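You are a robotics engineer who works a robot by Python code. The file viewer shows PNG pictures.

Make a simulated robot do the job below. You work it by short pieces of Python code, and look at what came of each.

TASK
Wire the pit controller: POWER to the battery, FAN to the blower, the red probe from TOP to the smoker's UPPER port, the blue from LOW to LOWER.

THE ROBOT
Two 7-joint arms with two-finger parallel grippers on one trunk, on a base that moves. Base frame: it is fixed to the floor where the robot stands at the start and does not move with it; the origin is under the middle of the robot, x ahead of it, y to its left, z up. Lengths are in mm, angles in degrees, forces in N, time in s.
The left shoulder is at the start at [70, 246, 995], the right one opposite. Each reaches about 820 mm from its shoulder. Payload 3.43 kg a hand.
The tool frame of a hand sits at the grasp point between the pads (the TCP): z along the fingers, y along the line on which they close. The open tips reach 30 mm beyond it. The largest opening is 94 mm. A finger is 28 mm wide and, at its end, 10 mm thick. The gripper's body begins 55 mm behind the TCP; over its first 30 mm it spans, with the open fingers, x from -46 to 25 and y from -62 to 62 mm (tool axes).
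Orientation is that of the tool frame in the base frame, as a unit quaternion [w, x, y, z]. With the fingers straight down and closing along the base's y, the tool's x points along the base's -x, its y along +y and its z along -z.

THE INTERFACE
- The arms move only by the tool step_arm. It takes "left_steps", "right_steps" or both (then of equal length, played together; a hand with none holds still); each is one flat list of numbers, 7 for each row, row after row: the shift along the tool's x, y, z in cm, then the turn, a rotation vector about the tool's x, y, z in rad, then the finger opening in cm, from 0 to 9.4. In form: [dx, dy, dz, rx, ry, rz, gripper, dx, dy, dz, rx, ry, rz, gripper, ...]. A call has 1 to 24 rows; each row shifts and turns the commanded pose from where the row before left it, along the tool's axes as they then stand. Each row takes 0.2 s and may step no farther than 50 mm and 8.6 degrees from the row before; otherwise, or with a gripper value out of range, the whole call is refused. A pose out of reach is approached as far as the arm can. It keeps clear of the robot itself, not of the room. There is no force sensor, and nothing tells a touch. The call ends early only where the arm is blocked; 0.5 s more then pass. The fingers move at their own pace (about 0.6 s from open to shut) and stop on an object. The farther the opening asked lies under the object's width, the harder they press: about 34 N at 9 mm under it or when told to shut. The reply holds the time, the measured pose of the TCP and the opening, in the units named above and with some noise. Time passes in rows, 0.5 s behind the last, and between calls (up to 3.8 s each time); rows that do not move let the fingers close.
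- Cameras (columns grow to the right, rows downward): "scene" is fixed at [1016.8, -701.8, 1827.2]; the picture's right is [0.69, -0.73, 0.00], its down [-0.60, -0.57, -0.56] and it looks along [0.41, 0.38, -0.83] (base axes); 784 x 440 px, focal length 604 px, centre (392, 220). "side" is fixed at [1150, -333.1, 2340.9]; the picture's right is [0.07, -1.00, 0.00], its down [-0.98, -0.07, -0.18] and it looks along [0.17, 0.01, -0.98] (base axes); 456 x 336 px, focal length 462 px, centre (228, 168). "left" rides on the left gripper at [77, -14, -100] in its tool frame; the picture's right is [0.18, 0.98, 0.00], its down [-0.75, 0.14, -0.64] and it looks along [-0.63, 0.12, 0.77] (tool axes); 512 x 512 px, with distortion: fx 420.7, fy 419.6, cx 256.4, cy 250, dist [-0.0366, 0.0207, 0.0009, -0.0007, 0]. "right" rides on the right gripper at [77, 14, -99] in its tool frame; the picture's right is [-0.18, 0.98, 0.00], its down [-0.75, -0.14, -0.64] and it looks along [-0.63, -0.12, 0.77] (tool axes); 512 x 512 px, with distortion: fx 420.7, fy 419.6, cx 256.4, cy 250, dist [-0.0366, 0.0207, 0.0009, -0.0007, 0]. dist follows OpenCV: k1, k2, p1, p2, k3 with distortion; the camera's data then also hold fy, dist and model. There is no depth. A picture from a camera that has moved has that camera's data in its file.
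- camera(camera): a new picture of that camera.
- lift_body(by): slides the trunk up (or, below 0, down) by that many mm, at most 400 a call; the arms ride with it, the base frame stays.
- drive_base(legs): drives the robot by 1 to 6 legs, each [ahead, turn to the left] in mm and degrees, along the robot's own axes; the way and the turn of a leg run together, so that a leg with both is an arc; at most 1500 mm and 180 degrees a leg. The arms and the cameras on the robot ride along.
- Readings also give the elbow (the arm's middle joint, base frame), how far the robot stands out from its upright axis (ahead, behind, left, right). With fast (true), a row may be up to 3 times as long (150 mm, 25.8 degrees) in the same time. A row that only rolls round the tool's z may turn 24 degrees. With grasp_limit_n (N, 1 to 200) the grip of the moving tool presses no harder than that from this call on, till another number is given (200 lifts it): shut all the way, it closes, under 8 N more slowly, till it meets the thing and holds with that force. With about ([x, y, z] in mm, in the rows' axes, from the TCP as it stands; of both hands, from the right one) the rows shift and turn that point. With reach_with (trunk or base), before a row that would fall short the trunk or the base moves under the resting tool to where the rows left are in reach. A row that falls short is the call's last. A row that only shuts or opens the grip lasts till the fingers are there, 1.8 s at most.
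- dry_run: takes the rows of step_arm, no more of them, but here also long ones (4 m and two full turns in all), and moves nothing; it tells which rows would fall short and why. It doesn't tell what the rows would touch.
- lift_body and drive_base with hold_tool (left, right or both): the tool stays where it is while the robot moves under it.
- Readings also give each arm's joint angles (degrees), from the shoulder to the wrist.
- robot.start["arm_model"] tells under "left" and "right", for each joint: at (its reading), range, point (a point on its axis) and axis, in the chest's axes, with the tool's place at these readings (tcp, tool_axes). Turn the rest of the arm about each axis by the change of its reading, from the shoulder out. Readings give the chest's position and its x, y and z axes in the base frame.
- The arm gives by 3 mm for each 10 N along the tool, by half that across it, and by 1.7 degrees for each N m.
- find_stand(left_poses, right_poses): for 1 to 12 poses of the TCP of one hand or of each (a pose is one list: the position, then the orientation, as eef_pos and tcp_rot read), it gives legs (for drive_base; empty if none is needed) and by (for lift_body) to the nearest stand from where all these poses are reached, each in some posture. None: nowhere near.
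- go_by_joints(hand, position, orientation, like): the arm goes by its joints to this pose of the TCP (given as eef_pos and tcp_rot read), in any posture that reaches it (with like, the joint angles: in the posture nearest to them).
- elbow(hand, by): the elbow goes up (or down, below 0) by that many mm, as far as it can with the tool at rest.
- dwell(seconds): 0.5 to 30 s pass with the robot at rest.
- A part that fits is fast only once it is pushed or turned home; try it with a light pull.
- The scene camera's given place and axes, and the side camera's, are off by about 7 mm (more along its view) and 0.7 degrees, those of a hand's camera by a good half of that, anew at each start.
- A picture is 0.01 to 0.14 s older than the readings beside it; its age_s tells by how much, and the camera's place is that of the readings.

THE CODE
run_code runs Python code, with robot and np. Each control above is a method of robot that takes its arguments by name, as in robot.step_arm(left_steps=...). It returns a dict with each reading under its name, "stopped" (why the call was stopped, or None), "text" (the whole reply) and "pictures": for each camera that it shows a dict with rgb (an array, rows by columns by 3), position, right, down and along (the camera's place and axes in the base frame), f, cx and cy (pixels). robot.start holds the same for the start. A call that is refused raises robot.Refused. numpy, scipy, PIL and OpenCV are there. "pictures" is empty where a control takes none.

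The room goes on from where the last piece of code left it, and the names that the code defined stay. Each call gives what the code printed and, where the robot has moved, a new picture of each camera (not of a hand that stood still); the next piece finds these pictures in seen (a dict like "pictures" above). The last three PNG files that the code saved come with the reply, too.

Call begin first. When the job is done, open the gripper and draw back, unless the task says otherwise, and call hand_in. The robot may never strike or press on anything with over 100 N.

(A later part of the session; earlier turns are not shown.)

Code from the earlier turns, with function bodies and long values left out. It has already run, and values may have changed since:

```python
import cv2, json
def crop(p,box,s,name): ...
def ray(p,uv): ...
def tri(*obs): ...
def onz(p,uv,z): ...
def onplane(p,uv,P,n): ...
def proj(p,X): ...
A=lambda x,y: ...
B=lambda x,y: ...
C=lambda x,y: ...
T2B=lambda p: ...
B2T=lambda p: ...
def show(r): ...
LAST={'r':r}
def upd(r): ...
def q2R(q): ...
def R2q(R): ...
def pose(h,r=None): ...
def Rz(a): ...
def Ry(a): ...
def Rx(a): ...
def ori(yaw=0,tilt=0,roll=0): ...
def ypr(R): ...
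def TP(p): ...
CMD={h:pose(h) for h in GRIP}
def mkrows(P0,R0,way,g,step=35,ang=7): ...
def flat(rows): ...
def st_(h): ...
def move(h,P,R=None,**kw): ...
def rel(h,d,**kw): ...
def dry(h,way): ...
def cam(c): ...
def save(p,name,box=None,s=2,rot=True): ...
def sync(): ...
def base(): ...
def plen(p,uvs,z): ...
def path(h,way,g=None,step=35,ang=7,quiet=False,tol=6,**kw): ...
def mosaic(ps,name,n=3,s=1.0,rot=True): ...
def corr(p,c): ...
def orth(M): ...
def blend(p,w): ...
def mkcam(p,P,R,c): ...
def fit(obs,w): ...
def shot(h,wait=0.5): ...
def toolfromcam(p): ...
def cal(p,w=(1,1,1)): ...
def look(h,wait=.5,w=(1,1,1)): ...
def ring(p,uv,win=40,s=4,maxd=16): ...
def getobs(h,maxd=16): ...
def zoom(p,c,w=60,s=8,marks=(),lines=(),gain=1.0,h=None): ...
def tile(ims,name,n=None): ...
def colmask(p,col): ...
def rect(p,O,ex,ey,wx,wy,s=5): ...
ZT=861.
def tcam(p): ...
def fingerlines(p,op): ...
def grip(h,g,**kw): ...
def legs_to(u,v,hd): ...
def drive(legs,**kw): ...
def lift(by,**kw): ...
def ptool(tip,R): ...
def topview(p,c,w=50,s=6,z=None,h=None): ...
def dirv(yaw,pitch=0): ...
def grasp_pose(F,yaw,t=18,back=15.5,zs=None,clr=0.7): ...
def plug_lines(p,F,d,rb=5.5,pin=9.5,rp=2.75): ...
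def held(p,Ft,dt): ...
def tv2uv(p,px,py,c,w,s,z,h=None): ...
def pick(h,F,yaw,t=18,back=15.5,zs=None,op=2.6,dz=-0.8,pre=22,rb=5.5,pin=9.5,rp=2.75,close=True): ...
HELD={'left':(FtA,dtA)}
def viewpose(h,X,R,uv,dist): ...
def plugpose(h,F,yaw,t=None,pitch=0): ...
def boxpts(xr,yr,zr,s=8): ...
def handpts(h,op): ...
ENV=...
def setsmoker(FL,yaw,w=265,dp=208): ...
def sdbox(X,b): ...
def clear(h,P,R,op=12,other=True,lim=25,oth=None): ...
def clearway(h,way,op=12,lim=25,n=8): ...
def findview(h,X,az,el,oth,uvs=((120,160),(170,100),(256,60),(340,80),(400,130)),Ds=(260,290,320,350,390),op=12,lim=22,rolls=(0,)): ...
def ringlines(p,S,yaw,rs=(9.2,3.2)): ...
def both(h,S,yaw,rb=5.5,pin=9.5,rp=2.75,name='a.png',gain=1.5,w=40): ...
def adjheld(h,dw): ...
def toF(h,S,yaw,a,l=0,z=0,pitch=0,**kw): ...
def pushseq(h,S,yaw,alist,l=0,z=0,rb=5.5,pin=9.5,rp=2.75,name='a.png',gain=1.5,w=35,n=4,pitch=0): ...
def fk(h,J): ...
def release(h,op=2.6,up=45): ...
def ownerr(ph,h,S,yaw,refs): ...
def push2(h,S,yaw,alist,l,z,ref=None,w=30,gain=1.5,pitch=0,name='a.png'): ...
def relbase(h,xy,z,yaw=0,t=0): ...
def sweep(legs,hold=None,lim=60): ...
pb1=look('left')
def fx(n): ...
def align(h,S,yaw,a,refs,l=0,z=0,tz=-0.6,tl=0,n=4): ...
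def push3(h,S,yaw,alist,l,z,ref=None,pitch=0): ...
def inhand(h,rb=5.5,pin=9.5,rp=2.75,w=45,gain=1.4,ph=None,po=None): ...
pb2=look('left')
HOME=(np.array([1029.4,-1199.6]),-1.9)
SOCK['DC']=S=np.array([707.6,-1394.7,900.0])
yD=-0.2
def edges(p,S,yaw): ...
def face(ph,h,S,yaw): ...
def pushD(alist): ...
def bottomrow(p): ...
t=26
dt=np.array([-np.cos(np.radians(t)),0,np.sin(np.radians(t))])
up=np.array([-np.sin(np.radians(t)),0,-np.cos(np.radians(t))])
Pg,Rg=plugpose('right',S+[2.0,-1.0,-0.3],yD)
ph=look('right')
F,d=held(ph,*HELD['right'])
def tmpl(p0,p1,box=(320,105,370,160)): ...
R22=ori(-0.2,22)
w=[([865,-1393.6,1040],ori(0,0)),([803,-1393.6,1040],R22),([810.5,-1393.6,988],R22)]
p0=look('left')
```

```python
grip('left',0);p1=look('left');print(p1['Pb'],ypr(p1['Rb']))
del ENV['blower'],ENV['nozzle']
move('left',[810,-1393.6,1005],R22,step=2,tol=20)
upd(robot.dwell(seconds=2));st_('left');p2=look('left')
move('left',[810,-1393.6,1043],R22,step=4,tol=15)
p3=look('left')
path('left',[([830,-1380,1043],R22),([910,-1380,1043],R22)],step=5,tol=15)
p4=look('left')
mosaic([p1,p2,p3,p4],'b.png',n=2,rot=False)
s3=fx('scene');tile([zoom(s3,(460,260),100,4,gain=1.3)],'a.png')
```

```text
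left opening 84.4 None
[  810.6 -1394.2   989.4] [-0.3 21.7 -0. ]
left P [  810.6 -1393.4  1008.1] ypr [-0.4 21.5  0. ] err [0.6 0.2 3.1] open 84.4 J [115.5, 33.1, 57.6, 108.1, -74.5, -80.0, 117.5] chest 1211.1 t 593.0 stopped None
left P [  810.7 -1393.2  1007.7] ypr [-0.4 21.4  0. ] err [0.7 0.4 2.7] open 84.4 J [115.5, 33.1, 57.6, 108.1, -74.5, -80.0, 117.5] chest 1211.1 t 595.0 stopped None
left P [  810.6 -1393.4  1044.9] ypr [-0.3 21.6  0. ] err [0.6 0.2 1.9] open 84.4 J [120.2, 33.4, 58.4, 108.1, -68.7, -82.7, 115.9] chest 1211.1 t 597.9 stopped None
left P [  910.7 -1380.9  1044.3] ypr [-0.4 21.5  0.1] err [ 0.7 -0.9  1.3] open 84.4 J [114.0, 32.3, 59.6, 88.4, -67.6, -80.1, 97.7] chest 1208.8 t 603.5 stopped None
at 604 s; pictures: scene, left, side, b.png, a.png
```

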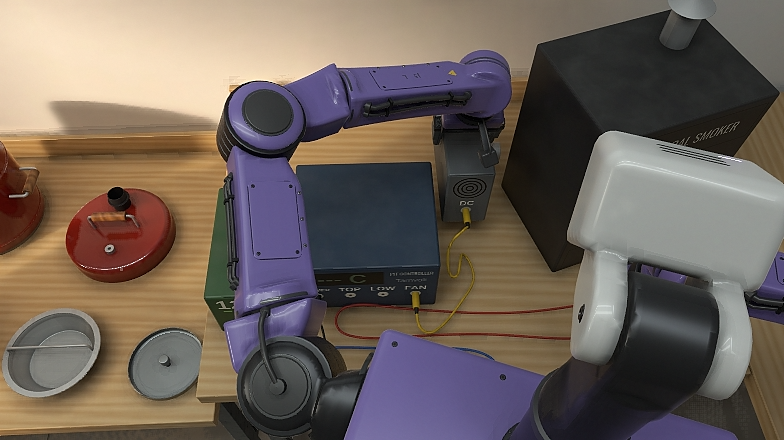

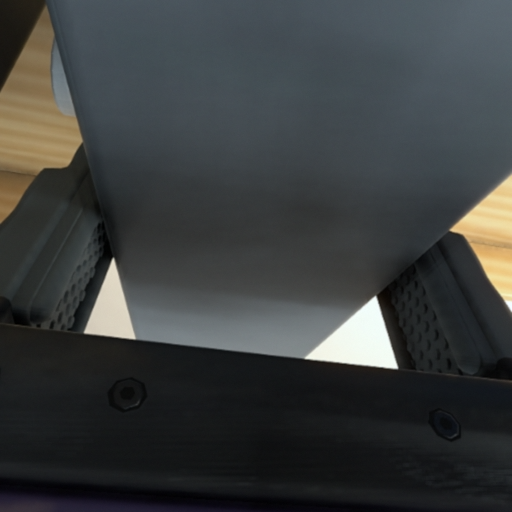

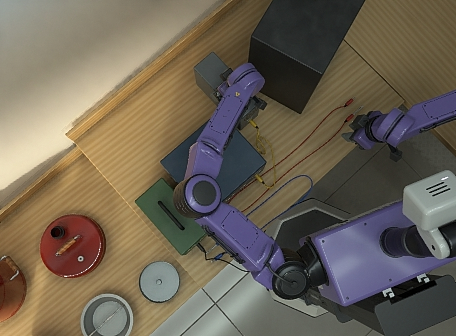

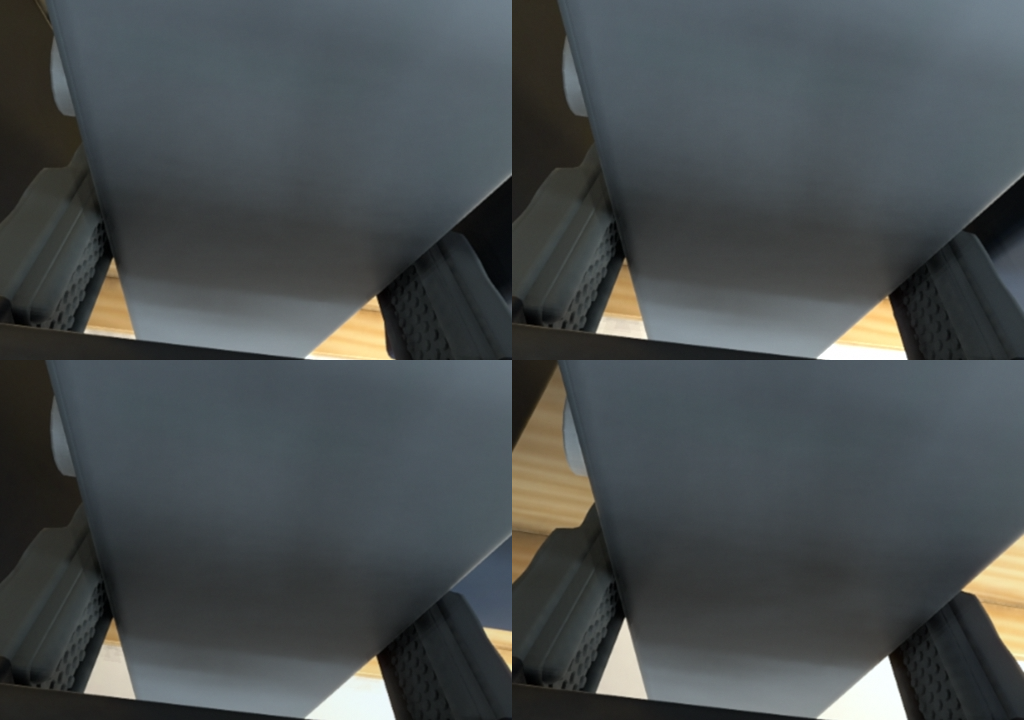

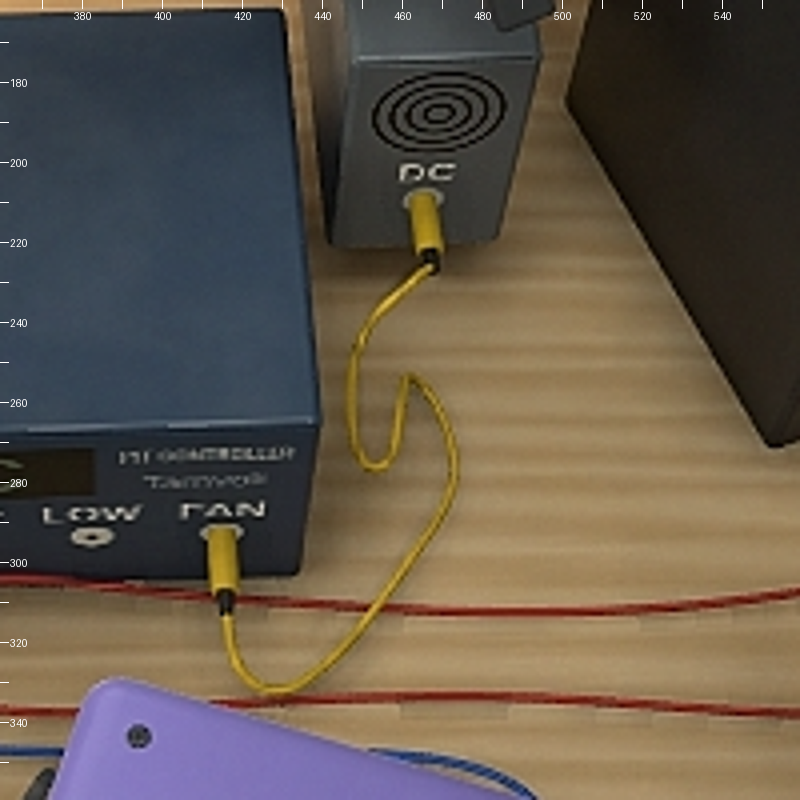

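```python
w=[([995,-1378,1030],R22),([1038,-1350,1003],ori(3,22)),([1039,-1295,1003],ori(5,22))]
print(clearway('left',w,85,lim=30));dry('left',w)
path('left',w[:2],step=4,tol=15);s2=fx('scene')
path('left',w[2:],step=4,tol=15)
s3=fx('scene');d3=fx('side');tile([zoom(s,(440,220),100,3.5,h=125,gain=1.3) for s in(s2,s3)],'a.png');tile([zoom(d3,(220,130),70,6,gain=1.5)],'b.png')
```

```text
{}
every row is in reach
left P [ 1038.8 -1351.4  1001.7] ypr [ 2.8 21.4  0.2] err [ 0.8 -1.4 -1.3] open 84.4 J [99.5, 21.7, 63.5, 48.6, -63.4, -76.7, 72.9] chest 1200.2 t 612.6 stopped None
left P [ 1040.6 -1296.3  1003. ] ypr [ 5.  21.  -0.1] err [ 1.6 -1.3  0. ] open 84.4 J [102.6, 30.2, 60.7, 56.4, -63.6, -75.1, 73.2] chest 1200.2 t 615.9 stopped None
at 616 s; pictures: scene, left, side, a.png, b.png
```

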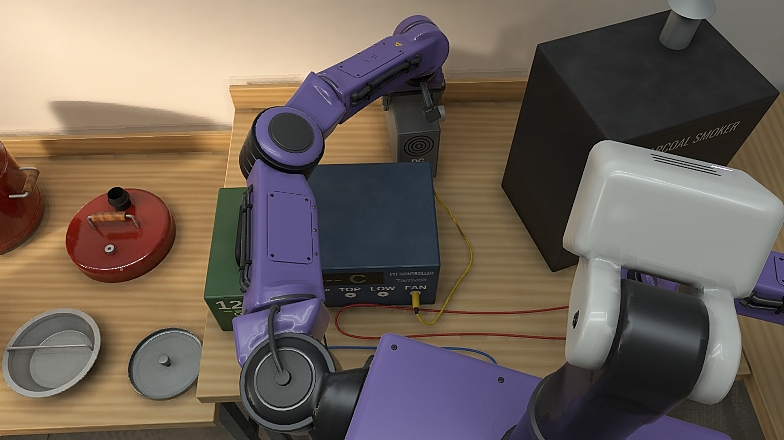

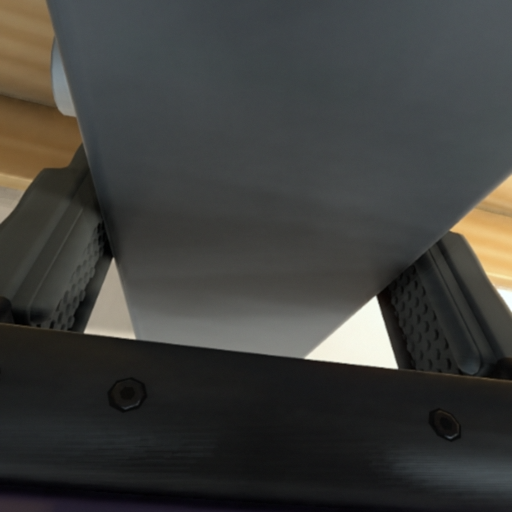

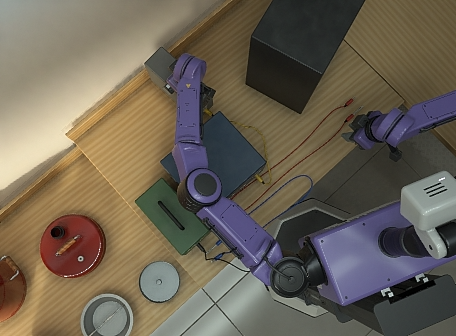

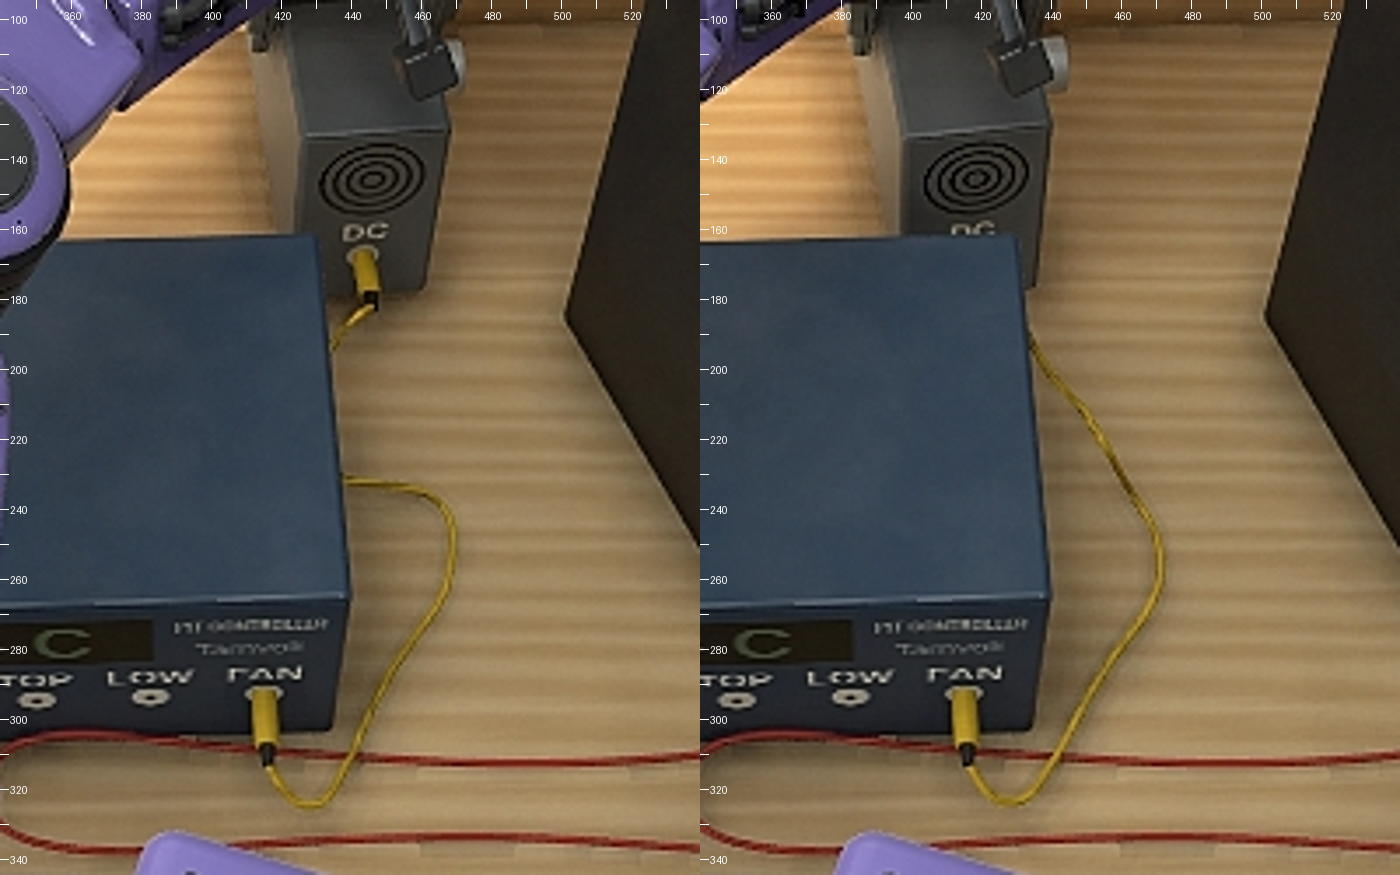

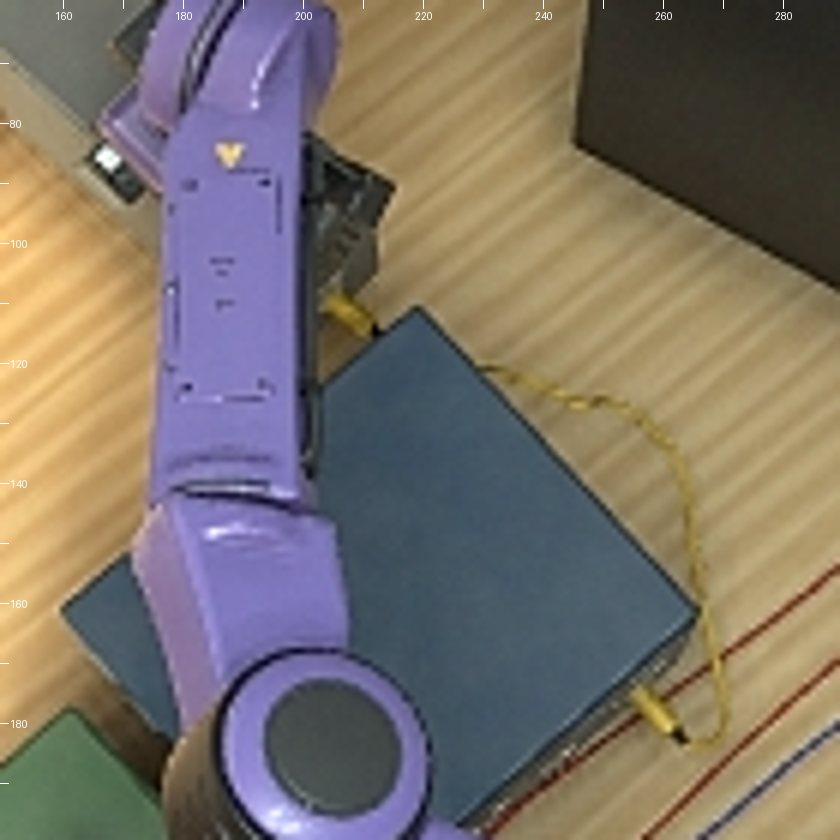

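```python
move('left',[1038,-1255,1001],ori(5,22.5),step=3,tol=15);s2=fx('scene')
move('left',[1037,-1220,1000],ori(5,22.5),step=3,tol=15)
s3=fx('scene');d3=fx('side');tile([zoom(s,(440,220),100,3.5,h=125,gain=1.3) for s in(s2,s3)],'a.png');tile([zoom(d3,(220,130),70,6,gain=1.5)],'b.png')
```

```text
left P [ 1040.  -1254.8  1000.9] ypr [ 4.9 22.   0.1] err [ 2.   0.2 -0.1] open 84.4 J [104.3, 37.0, 59.6, 62.7, -66.9, -73.0, 72.1] chest 1200.1 t 619.3 stopped None
left P [ 1036.1 -1220.8  1002.5] ypr [ 4.9 22.   0.1] err [-0.9 -0.8  2.5] open 84.4 J [106.0, 42.6, 59.6, 66.6, -68.0, -73.3, 70.5] chest 1195.1 t 622.7 stopped None
at 623 s; pictures: scene, left, side, a.png, b.png
```

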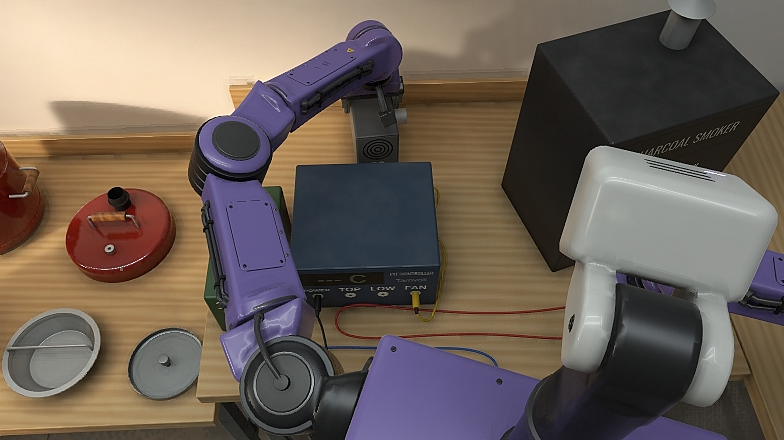

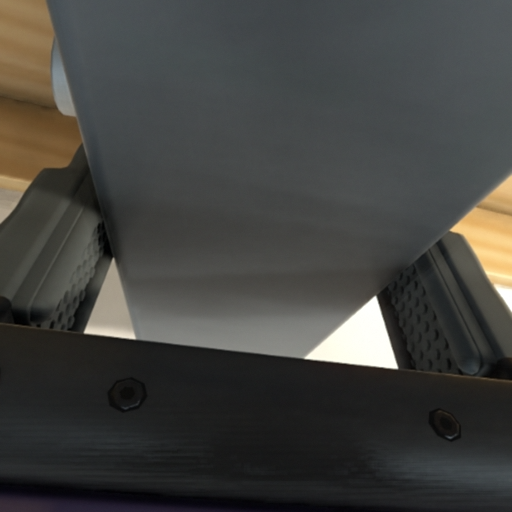

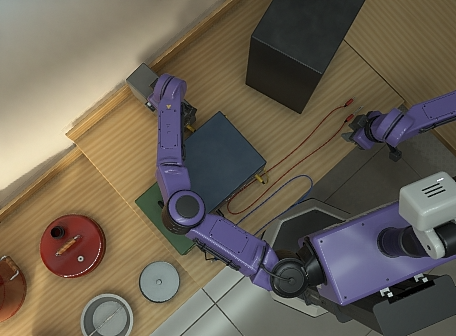

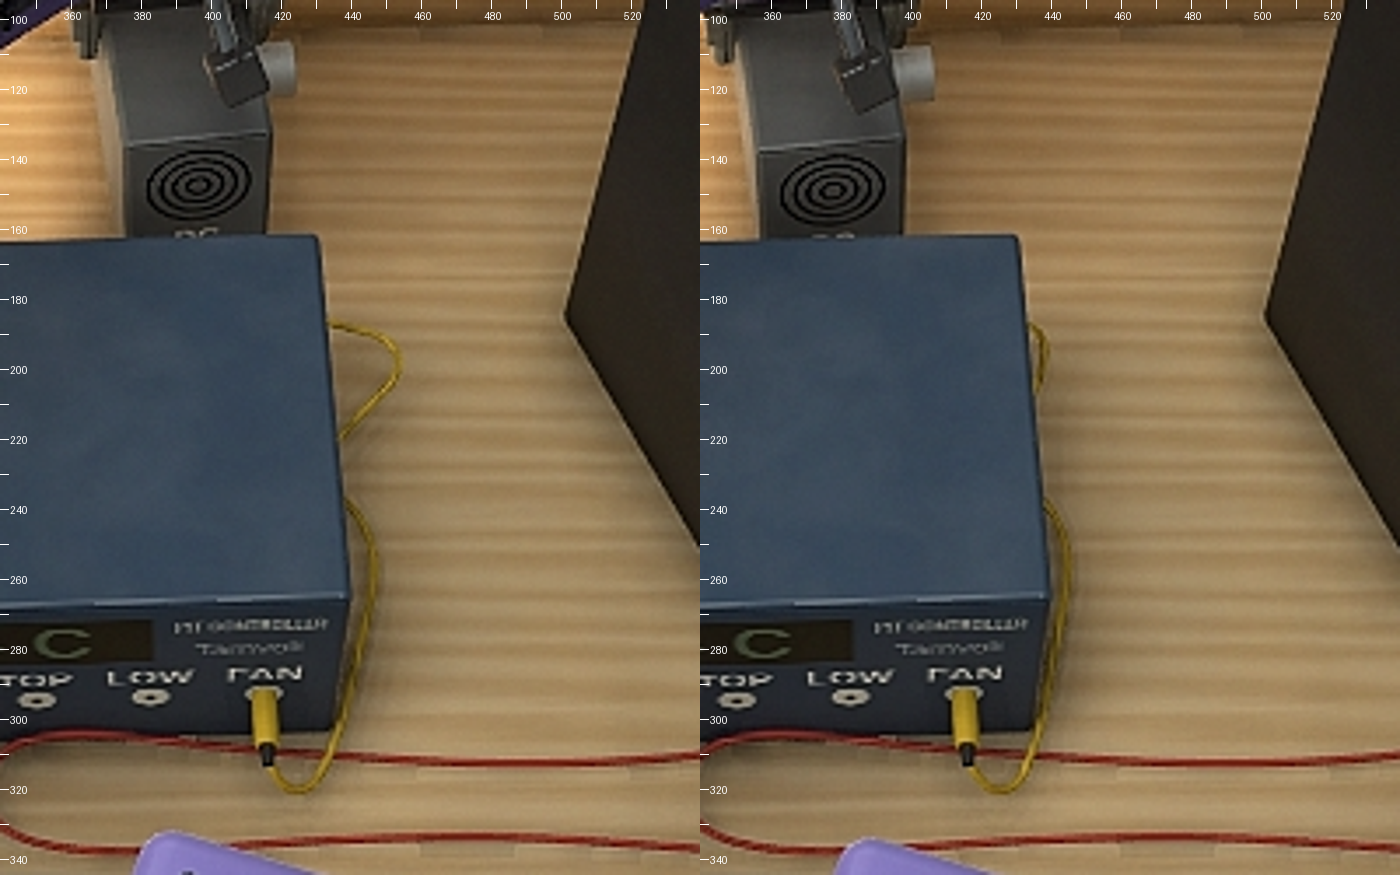

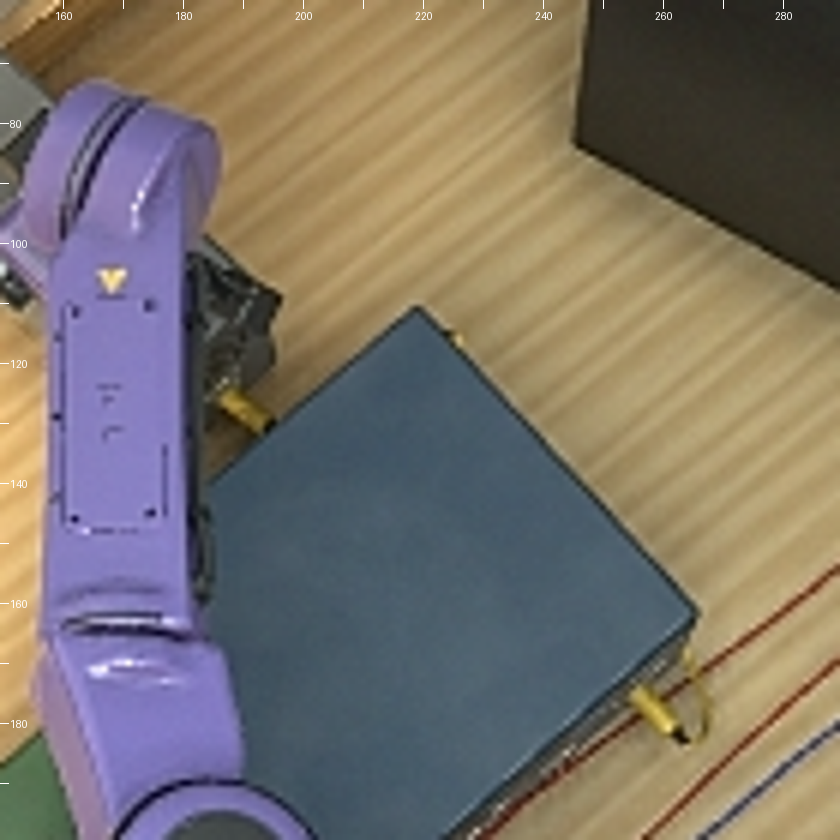

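```python
for zc in(994,990,987,984.5):
    move('left',[1037,-1223,zc],ori(5,22.5),step=1.5,tol=15)
move('left',[1037,-1223,986],ori(5,22.2),step=1.5,tol=15,quiet=True)
grip('left',9.4);upd(robot.dwell(seconds=2));st_('left')
w=[([1020,-1224.5,1060],ori(5,22)),([945,-1260,1120],ori(25,0))]
dry('left',w);path('left',w,step=12,ang=4)
pg=look('left');save(pg,'a.png',box=(0,0,512,360),s=2.5)
```

```text
left P [ 1037.7 -1223.1   995.9] ypr [ 4.6 22.   0.1] err [ 0.7 -0.1  1.9] open 84.4 J [105.4, 42.1, 59.3, 66.4, -68.3, -72.5, 70.6] chest 1195.1 t 624.1 stopped None
left P [ 1036.3 -1224.2   991.4] ypr [ 4.6 22.   0.1] err [-0.7 -1.2  1.4] open 84.4 J [105.1, 42.0, 59.1, 66.3, -68.5, -71.9, 70.6] chest 1195.1 t 625.1 stopped None
left P [ 1038.2 -1223.1   990.2] ypr [ 4.8 21.7 -0. ] err [ 1.2 -0.1  3.2] open 84.4 J [104.9, 41.9, 59.1, 66.0, -68.3, -71.8, 70.3] chest 1195.2 t 625.7 stopped None
left P [ 1038.4 -1223.    990. ] ypr [ 4.8 21.7 -0. ] err [1.4 0.  5.5] open 84.5 J [104.8, 41.7, 59.1, 65.7, -68.2, -71.7, 70.1] chest 1195.2 t 626.3 stopped None
left opening 94.1 None
left P [ 1036.5 -1223.8   986.7] ypr [ 4.8 21.9 -0.1] err [-0.5 -0.8  0.7] open 94.1 J [104.1, 41.3, 58.8, 64.7, -68.2, -70.8, 69.5] chest 1195.4 t 630.4 stopped None
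every row is in reach
left P [  946.2 -1260.2  1121.8] ypr [24.6 -0.   0. ] err [ 1.2 -0.2  1.8] open 94.1 J [119.4, 37.8, 57.9, 65.9, -29.7, -107.1, 100.4] chest 1203.3 t 634.0 stopped None
at 634 s; pictures: scene, left, side, a.png
```

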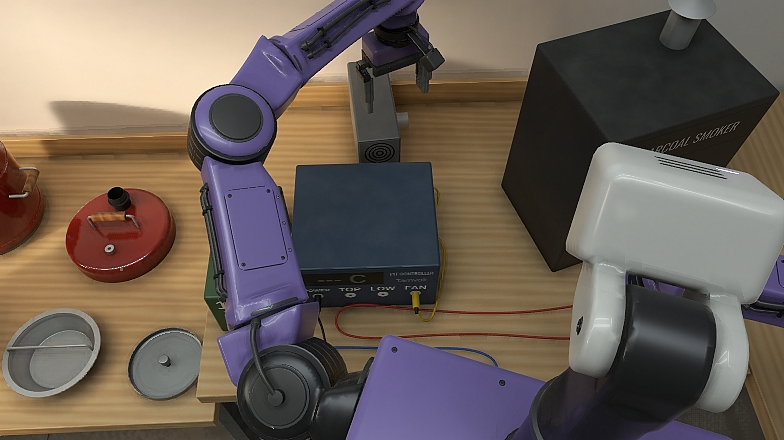

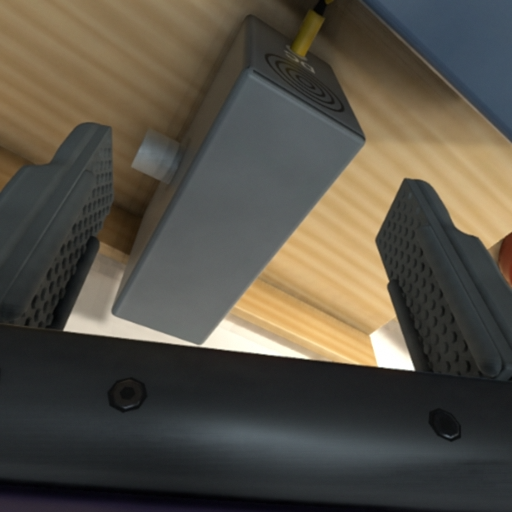

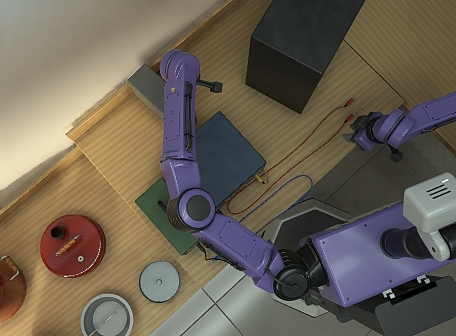

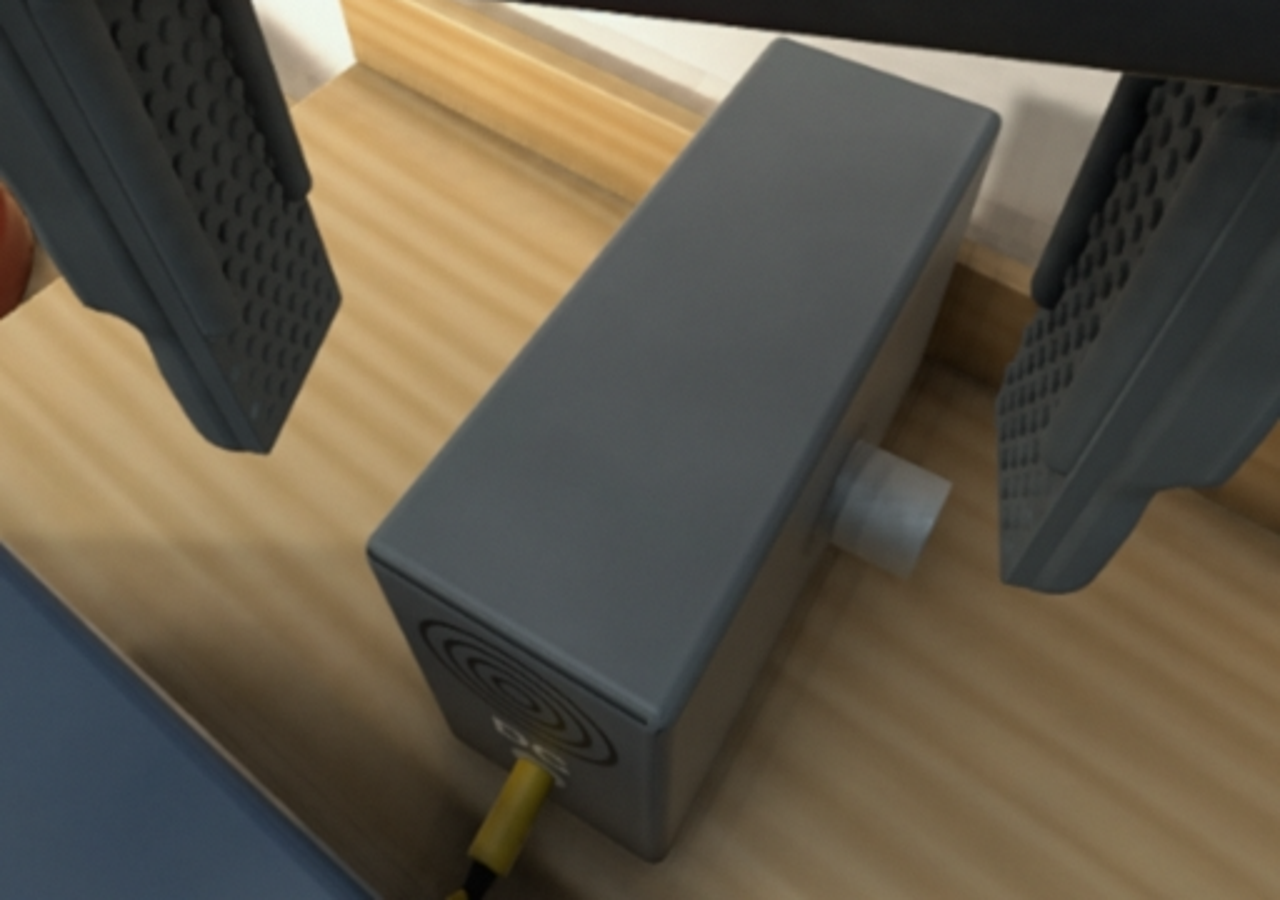

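```python
cs=np.array([onz(pg,x,999) for x in[(365,140),(249,68),(112,312),(199,345)]]);print(cs,cs.mean(0),'shift',np.linalg.norm(cs.mean(0)[:2]-HOME[0]),np.degrees(np.arctan2(*((cs[2]+cs[3]-cs[0]-cs[1])[[1,0]]))))
ENV['blower']=([1039,-1223,930.5],[105,38.5,69.5],5);ENV['nozzle']=([1040,-1276,933],[17,15,17],5)
w=[([900,-1305,1090],ori(55,-8))]
print(clearway('left',w,94,lim=40));dry('left',w);path('left',w,step=15,ang=5)
pg2=look('left');save(pg2,'a.png',box=(0,0,512,360),s=2.5)
```

```text
[[  931.3 -1195.7   999. ]
 [  937.  -1269.5   999. ]
 [ 1142.6 -1252.8   999. ]
 [ 1139.4 -1178.3   999. ]] [ 1037.6 -1224.1   999. ] shift 25.824122469432854 4.712767106109042
{}
every row is in reach
left P [  900.7 -1305.4  1091.6] ypr [54.5 -8.   0.5] err [ 0.7 -0.4  1.6] open 94.1 J [121.7, 37.9, 52.6, 75.9, -24.8, -95.9, 130.4] chest 1203.4 t 636.3 stopped None
at 637 s; pictures: scene, left, side, a.png
```

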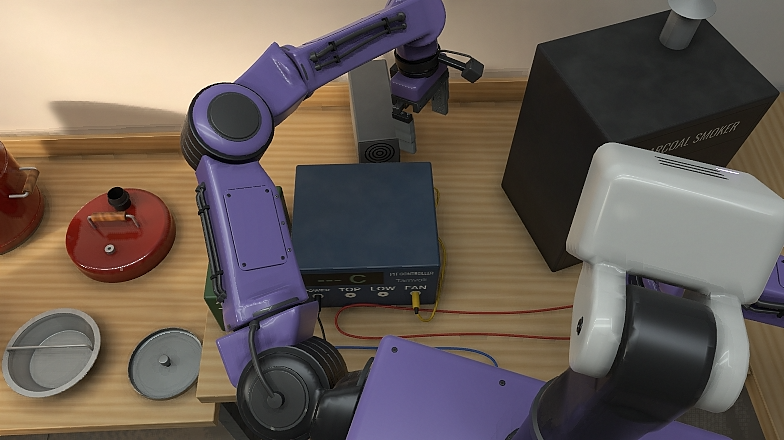

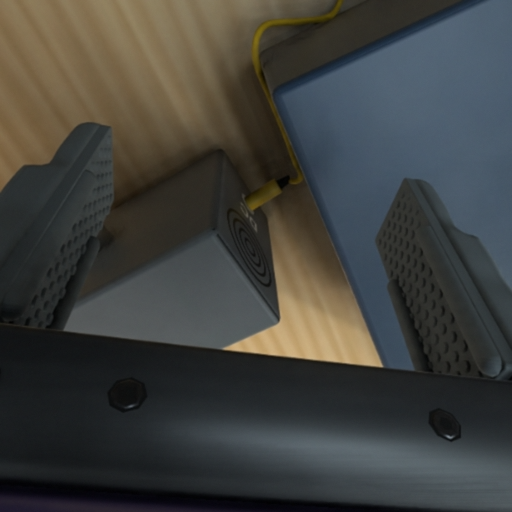

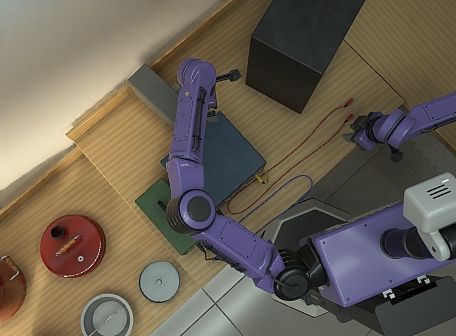

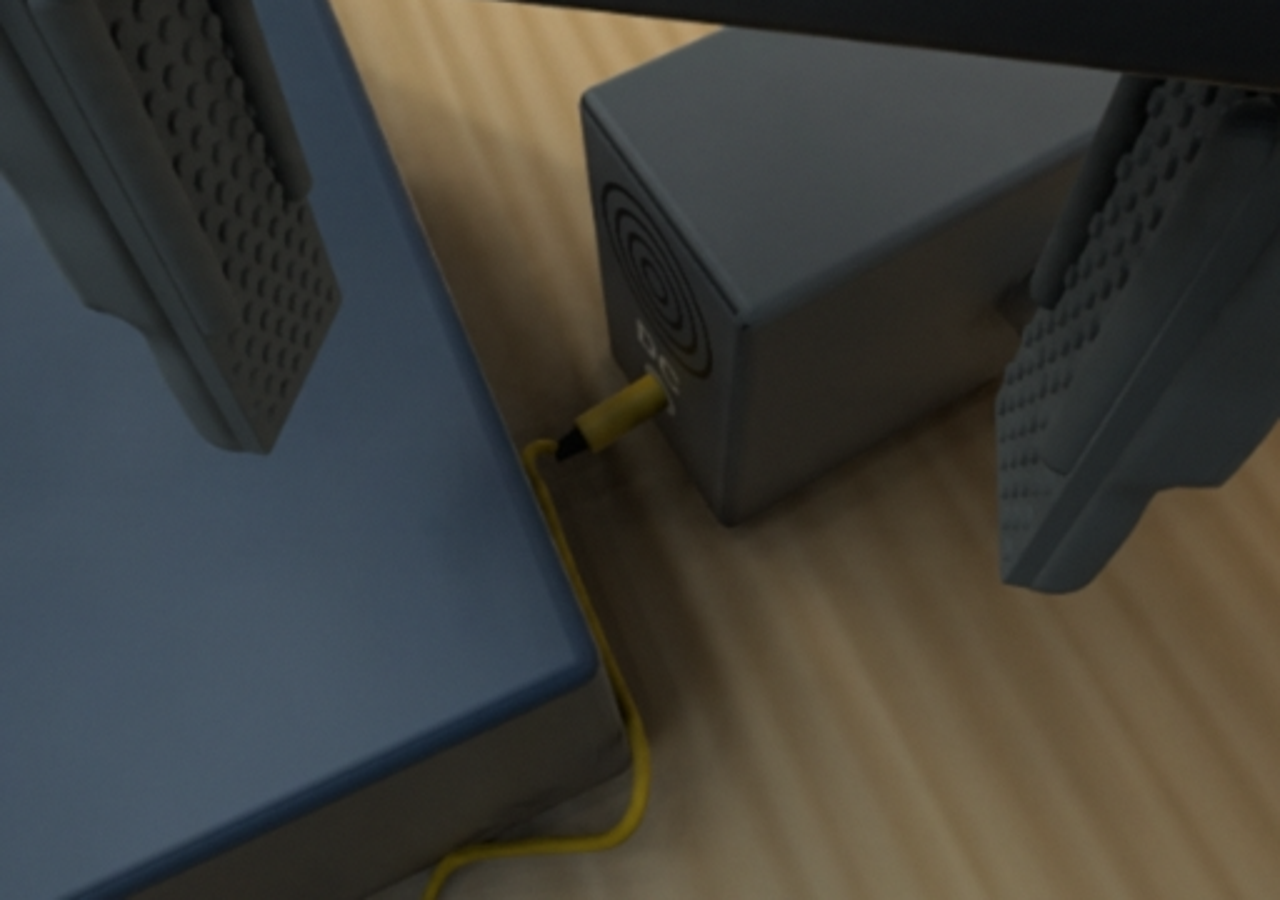

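```python
w=[relbase('right',(370,-340),1150,0,12)];print(w[0][0],clearway('right',w,26,lim=40));dry('right',w);path('right',w,step=25)
w=[([800,-1330,1150],ori(0,5)),([640,-1450,1150],ori(-60,5)),([628,-1635,1010],ori(-90,5))]
print(clearway('left',w,70,lim=50));dry('left',w+[(ptool([644,-1685,866],ori(-90,18)),ori(-90,18))])
```

```text
[  493.8 -1786.2  1150. ] {}
every row is in reach
right P [  491.2 -1787.3  1146.5] ypr [-20.2  12.    0.7] err [-2.6 -1.1 -3.5] open 25.8 J [127.6, 93.0, 79.4, 132.7, -35.2, -126.8, 85.6] chest 1202.2 t 639.6 stopped None
{'body-smoker': 19.8, 'finger-smoker': 38.0, 'wrist-smoker': 38.0}
every row is in reach
at 640 s; pictures: scene, right, side
```

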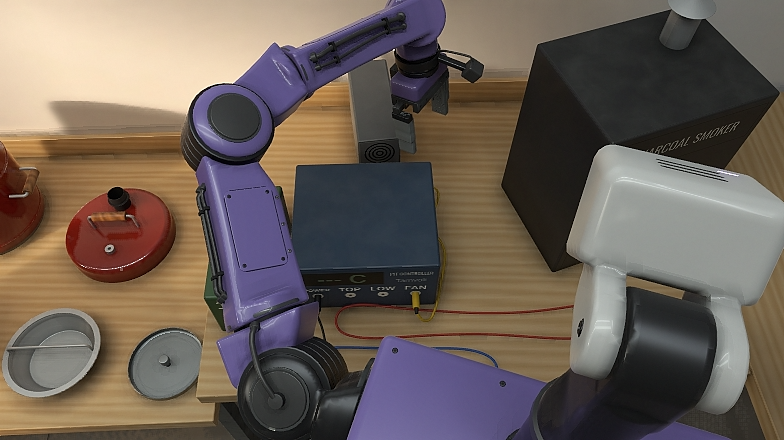

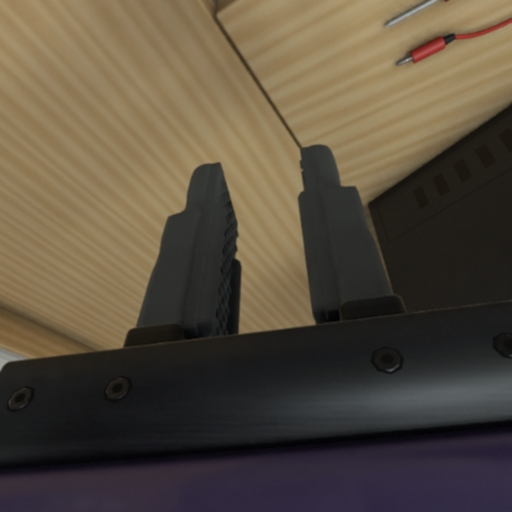

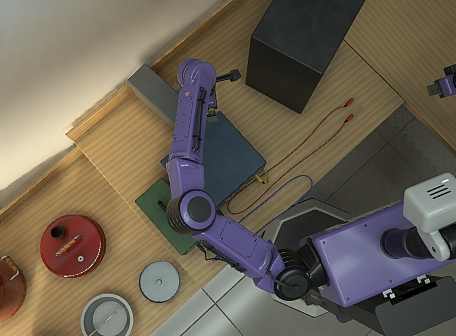

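```python
def armclear(h,lim=60):
    r=LAST['r'];E=B2T(r[h+'_elbow']);P,R=pose(h);Wr=P-R[:,2]*190
    sh=B2T(np.array(r['chest position'])+np.array(r['chest axes']).T@np.array([70,246 if h=='left' else -246,0]));out={}
    for n,a,b,rad in(('upper',sh,E,62),('fore',E,Wr,55)):
        X=a+(b-a)*np.linspace(0,1,25)[:,None]
        for k,bx in ENV.items():
            d=sdbox(X,bx).min()-rad
            if d<lim: out[n+'-'+k]=round(float(d))
    print(h,'elbow',E,out)
w=[([800,-1330,1150],ori(0,5)),([630,-1420,1150],ori(-60,5)),([600,-1560,1080],ori(-90,5))]
print(clearway('left',w,70,lim=50));dry('left',w);path('left',w,g=7,step=25);armclear('left')
```

```text
{'body-smoker': 47.2}
every row is in reach
left P [  599.2 -1558.6  1083.9] ypr [-90.4   5.   -0.2] err [-0.8  1.4  3.9] open 70.0 J [107.3, 7.8, 84.6, 98.0, -45.9, -96.1, 48.1] chest 1209.8 t 645.7 stopped None
left elbow [  683.4 -1219.2  1295.3] {}
at 646 s; pictures: scene, left, side
```

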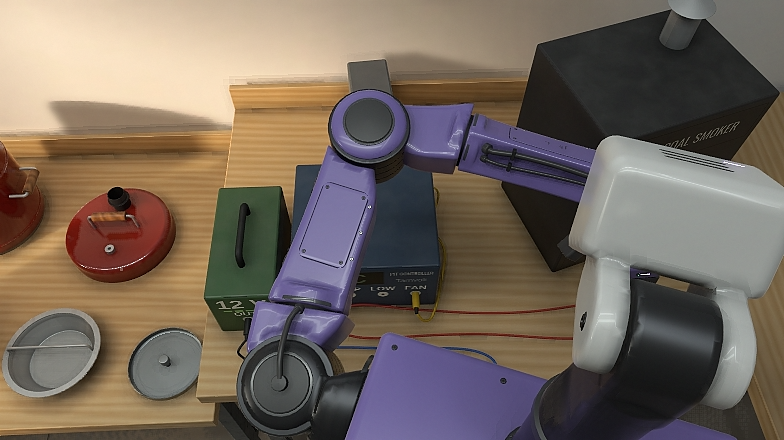

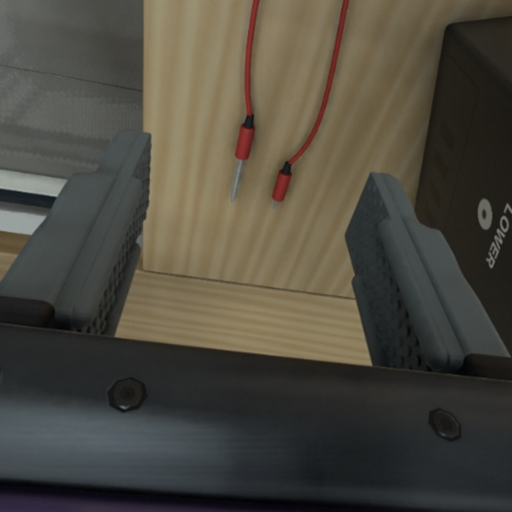

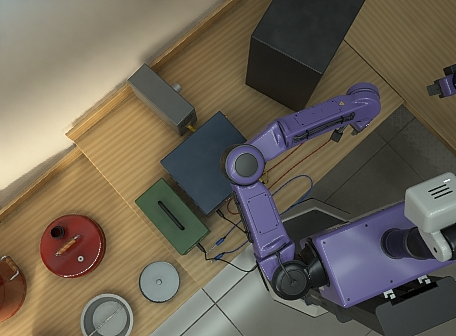

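```python
pA0=look('left')
r=upd(robot.elbow(hand='left',by=80));CMD['left']=pose('left');armclear('left');st_('left')
move('left',[625,-1645,1010],ori(-90,0),step=20);armclear('left');pA=look('left')
R=ori(-90,18);move('left',ptool([635,-1672,925],R),R,step=15);armclear('left');pB=look('left')
tile([topview(p,(625,-1680),55,7,z=867) for p in (pA,pB)],'a.png')
```

```text
left elbow [  642.9 -1221.9  1369.3] {}
left P [  598.7 -1558.5  1082.6] ypr [-90.4   5.   -0.1] err [0. 0. 0.] open 70.0 J [125.3, 3.6, 69.0, 98.0, -34.6, -77.4, 33.9] chest 1209.5 t 647.3 stopped None
left P [  624.7 -1645.3  1011.4] ypr [-89.8  -0.2  -0.2] err [-0.3 -0.3  1.4] open 70.0 J [111.6, -17.6, 63.0, 65.6, -31.2, -83.9, 26.9] chest 1208.7 t 649.1 stopped None
left elbow [  616.  -1324.4  1296.3] {'fore-smoker': 51}
left P [  634.3 -1662.8   954.3] ypr [-90.1  17.8  -0.2] err [-0.7 -0.1  0.8] open 70.0 J [105.9, -10.7, 60.1, 75.9, -52.7, -53.6, 22.6] chest 1208.6 t 651.2 stopped None
left elbow [  646.4 -1298.1  1270.6] {'fore-smoker': 35}
at 652 s; pictures: scene, left, side, a.png
```

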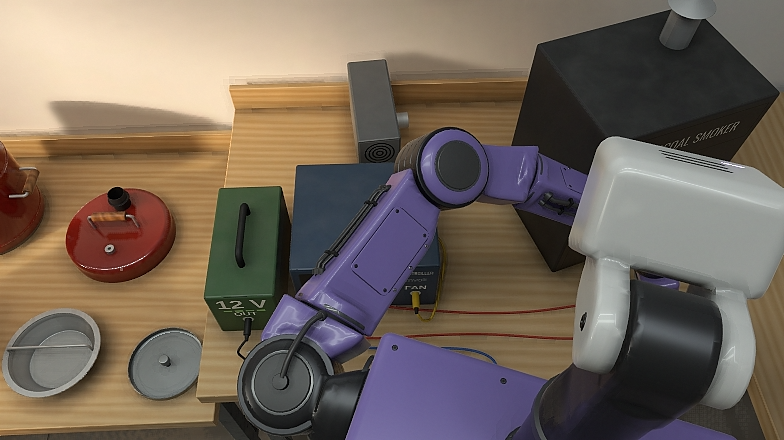

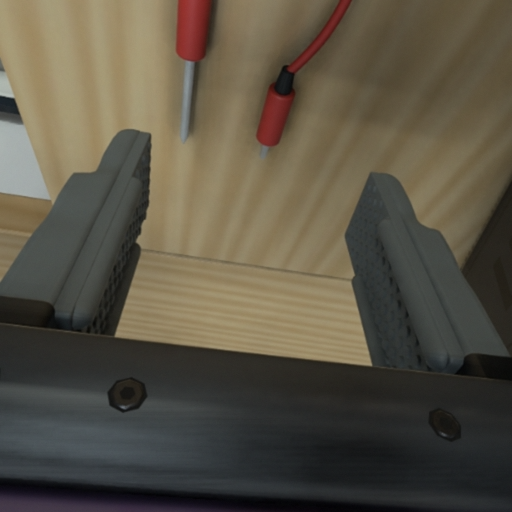

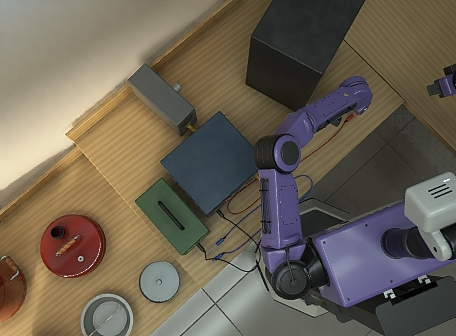

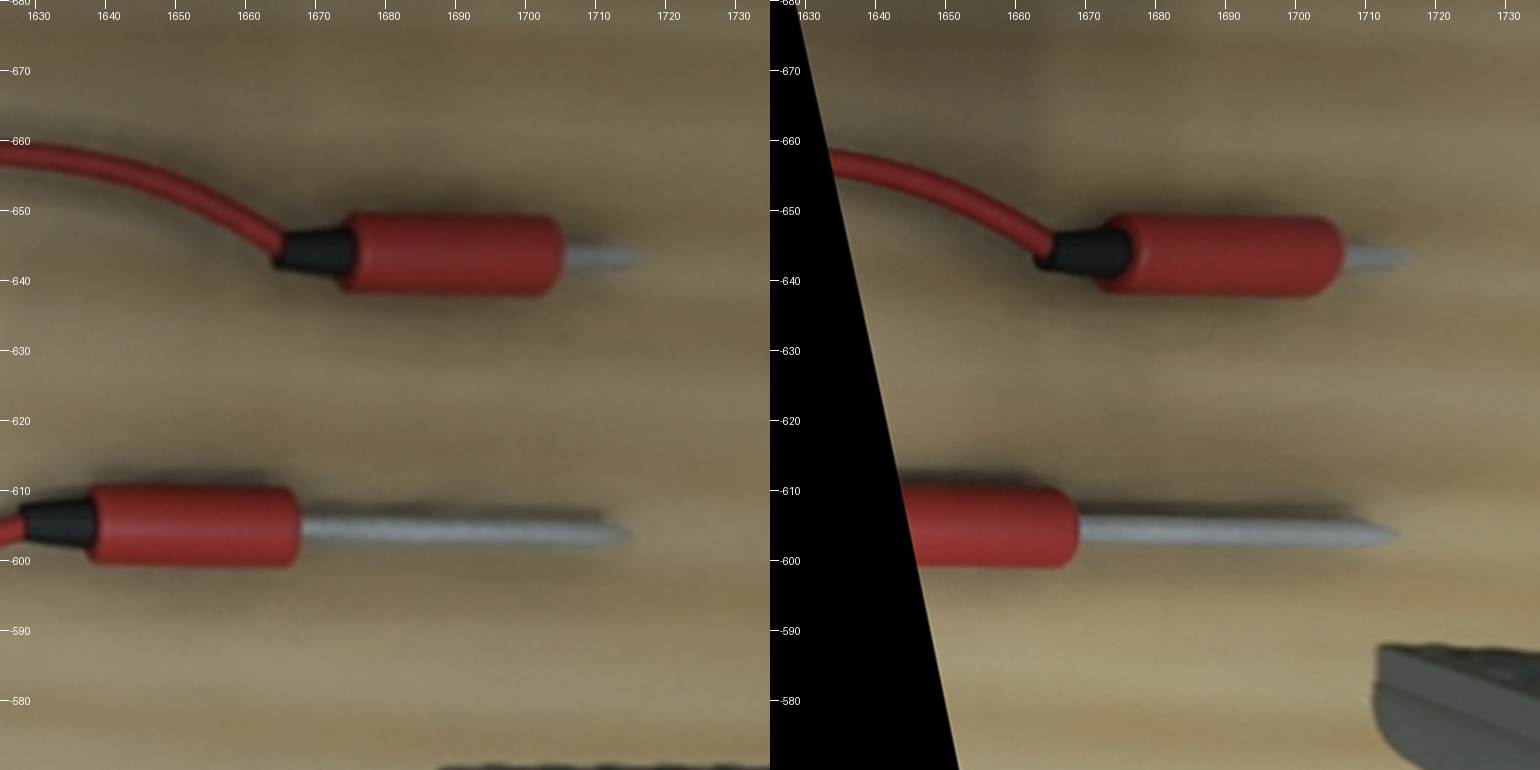

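```python
print(LAST['r']['text'])
sc=fx('scene');sd=fx('side')
save(sc,'a.png',s=2,rot=False);save(sd,'b.png',s=3,rot=False)
pl=look('left');save(pl,'c.png',s=2)
```

```text
clock: 651.7
left_eef_pos: [1634.4, -704.2, 954.3]
left_tcp_rot: [0.143, 0.372, 0.915, -0.06]
left_opening: 70.0
left_joint angles: [105.9, -10.7, 60.1, 75.9, -52.7, -53.7, 22.5]
left_elbow: [1381.3, -441.6, 1270.6]
right_eef_pos: [1622.4, -892.8, 1146.9]
right_tcp_rot: [0.1, -0.219, 0.97, 0.027]
right_opening: 25.8
right_joint angles: [128.8, 93.5, 77.1, 133.3, -36.8, -125.7, 85.0]
right_elbow: [1447.0, -1190.3, 1210.1]
trunk travel left (down, up): [-790.0, 50.0]
robot x, y, heading: [1145.0, -742.0, 25.3]
stands out: [513.0, 272.0, 310.0, 605.0]
chest position: [1143.4, -741.2, 1208.5]
chest axes: [[0.9039, 0.4278, -0.0001], [-0.4278, 0.9039, 0.0002], [0.0002, -0.0001, 1.0]]
at 652 s; pictures: scene, side, a.png, b.png, c.png
```

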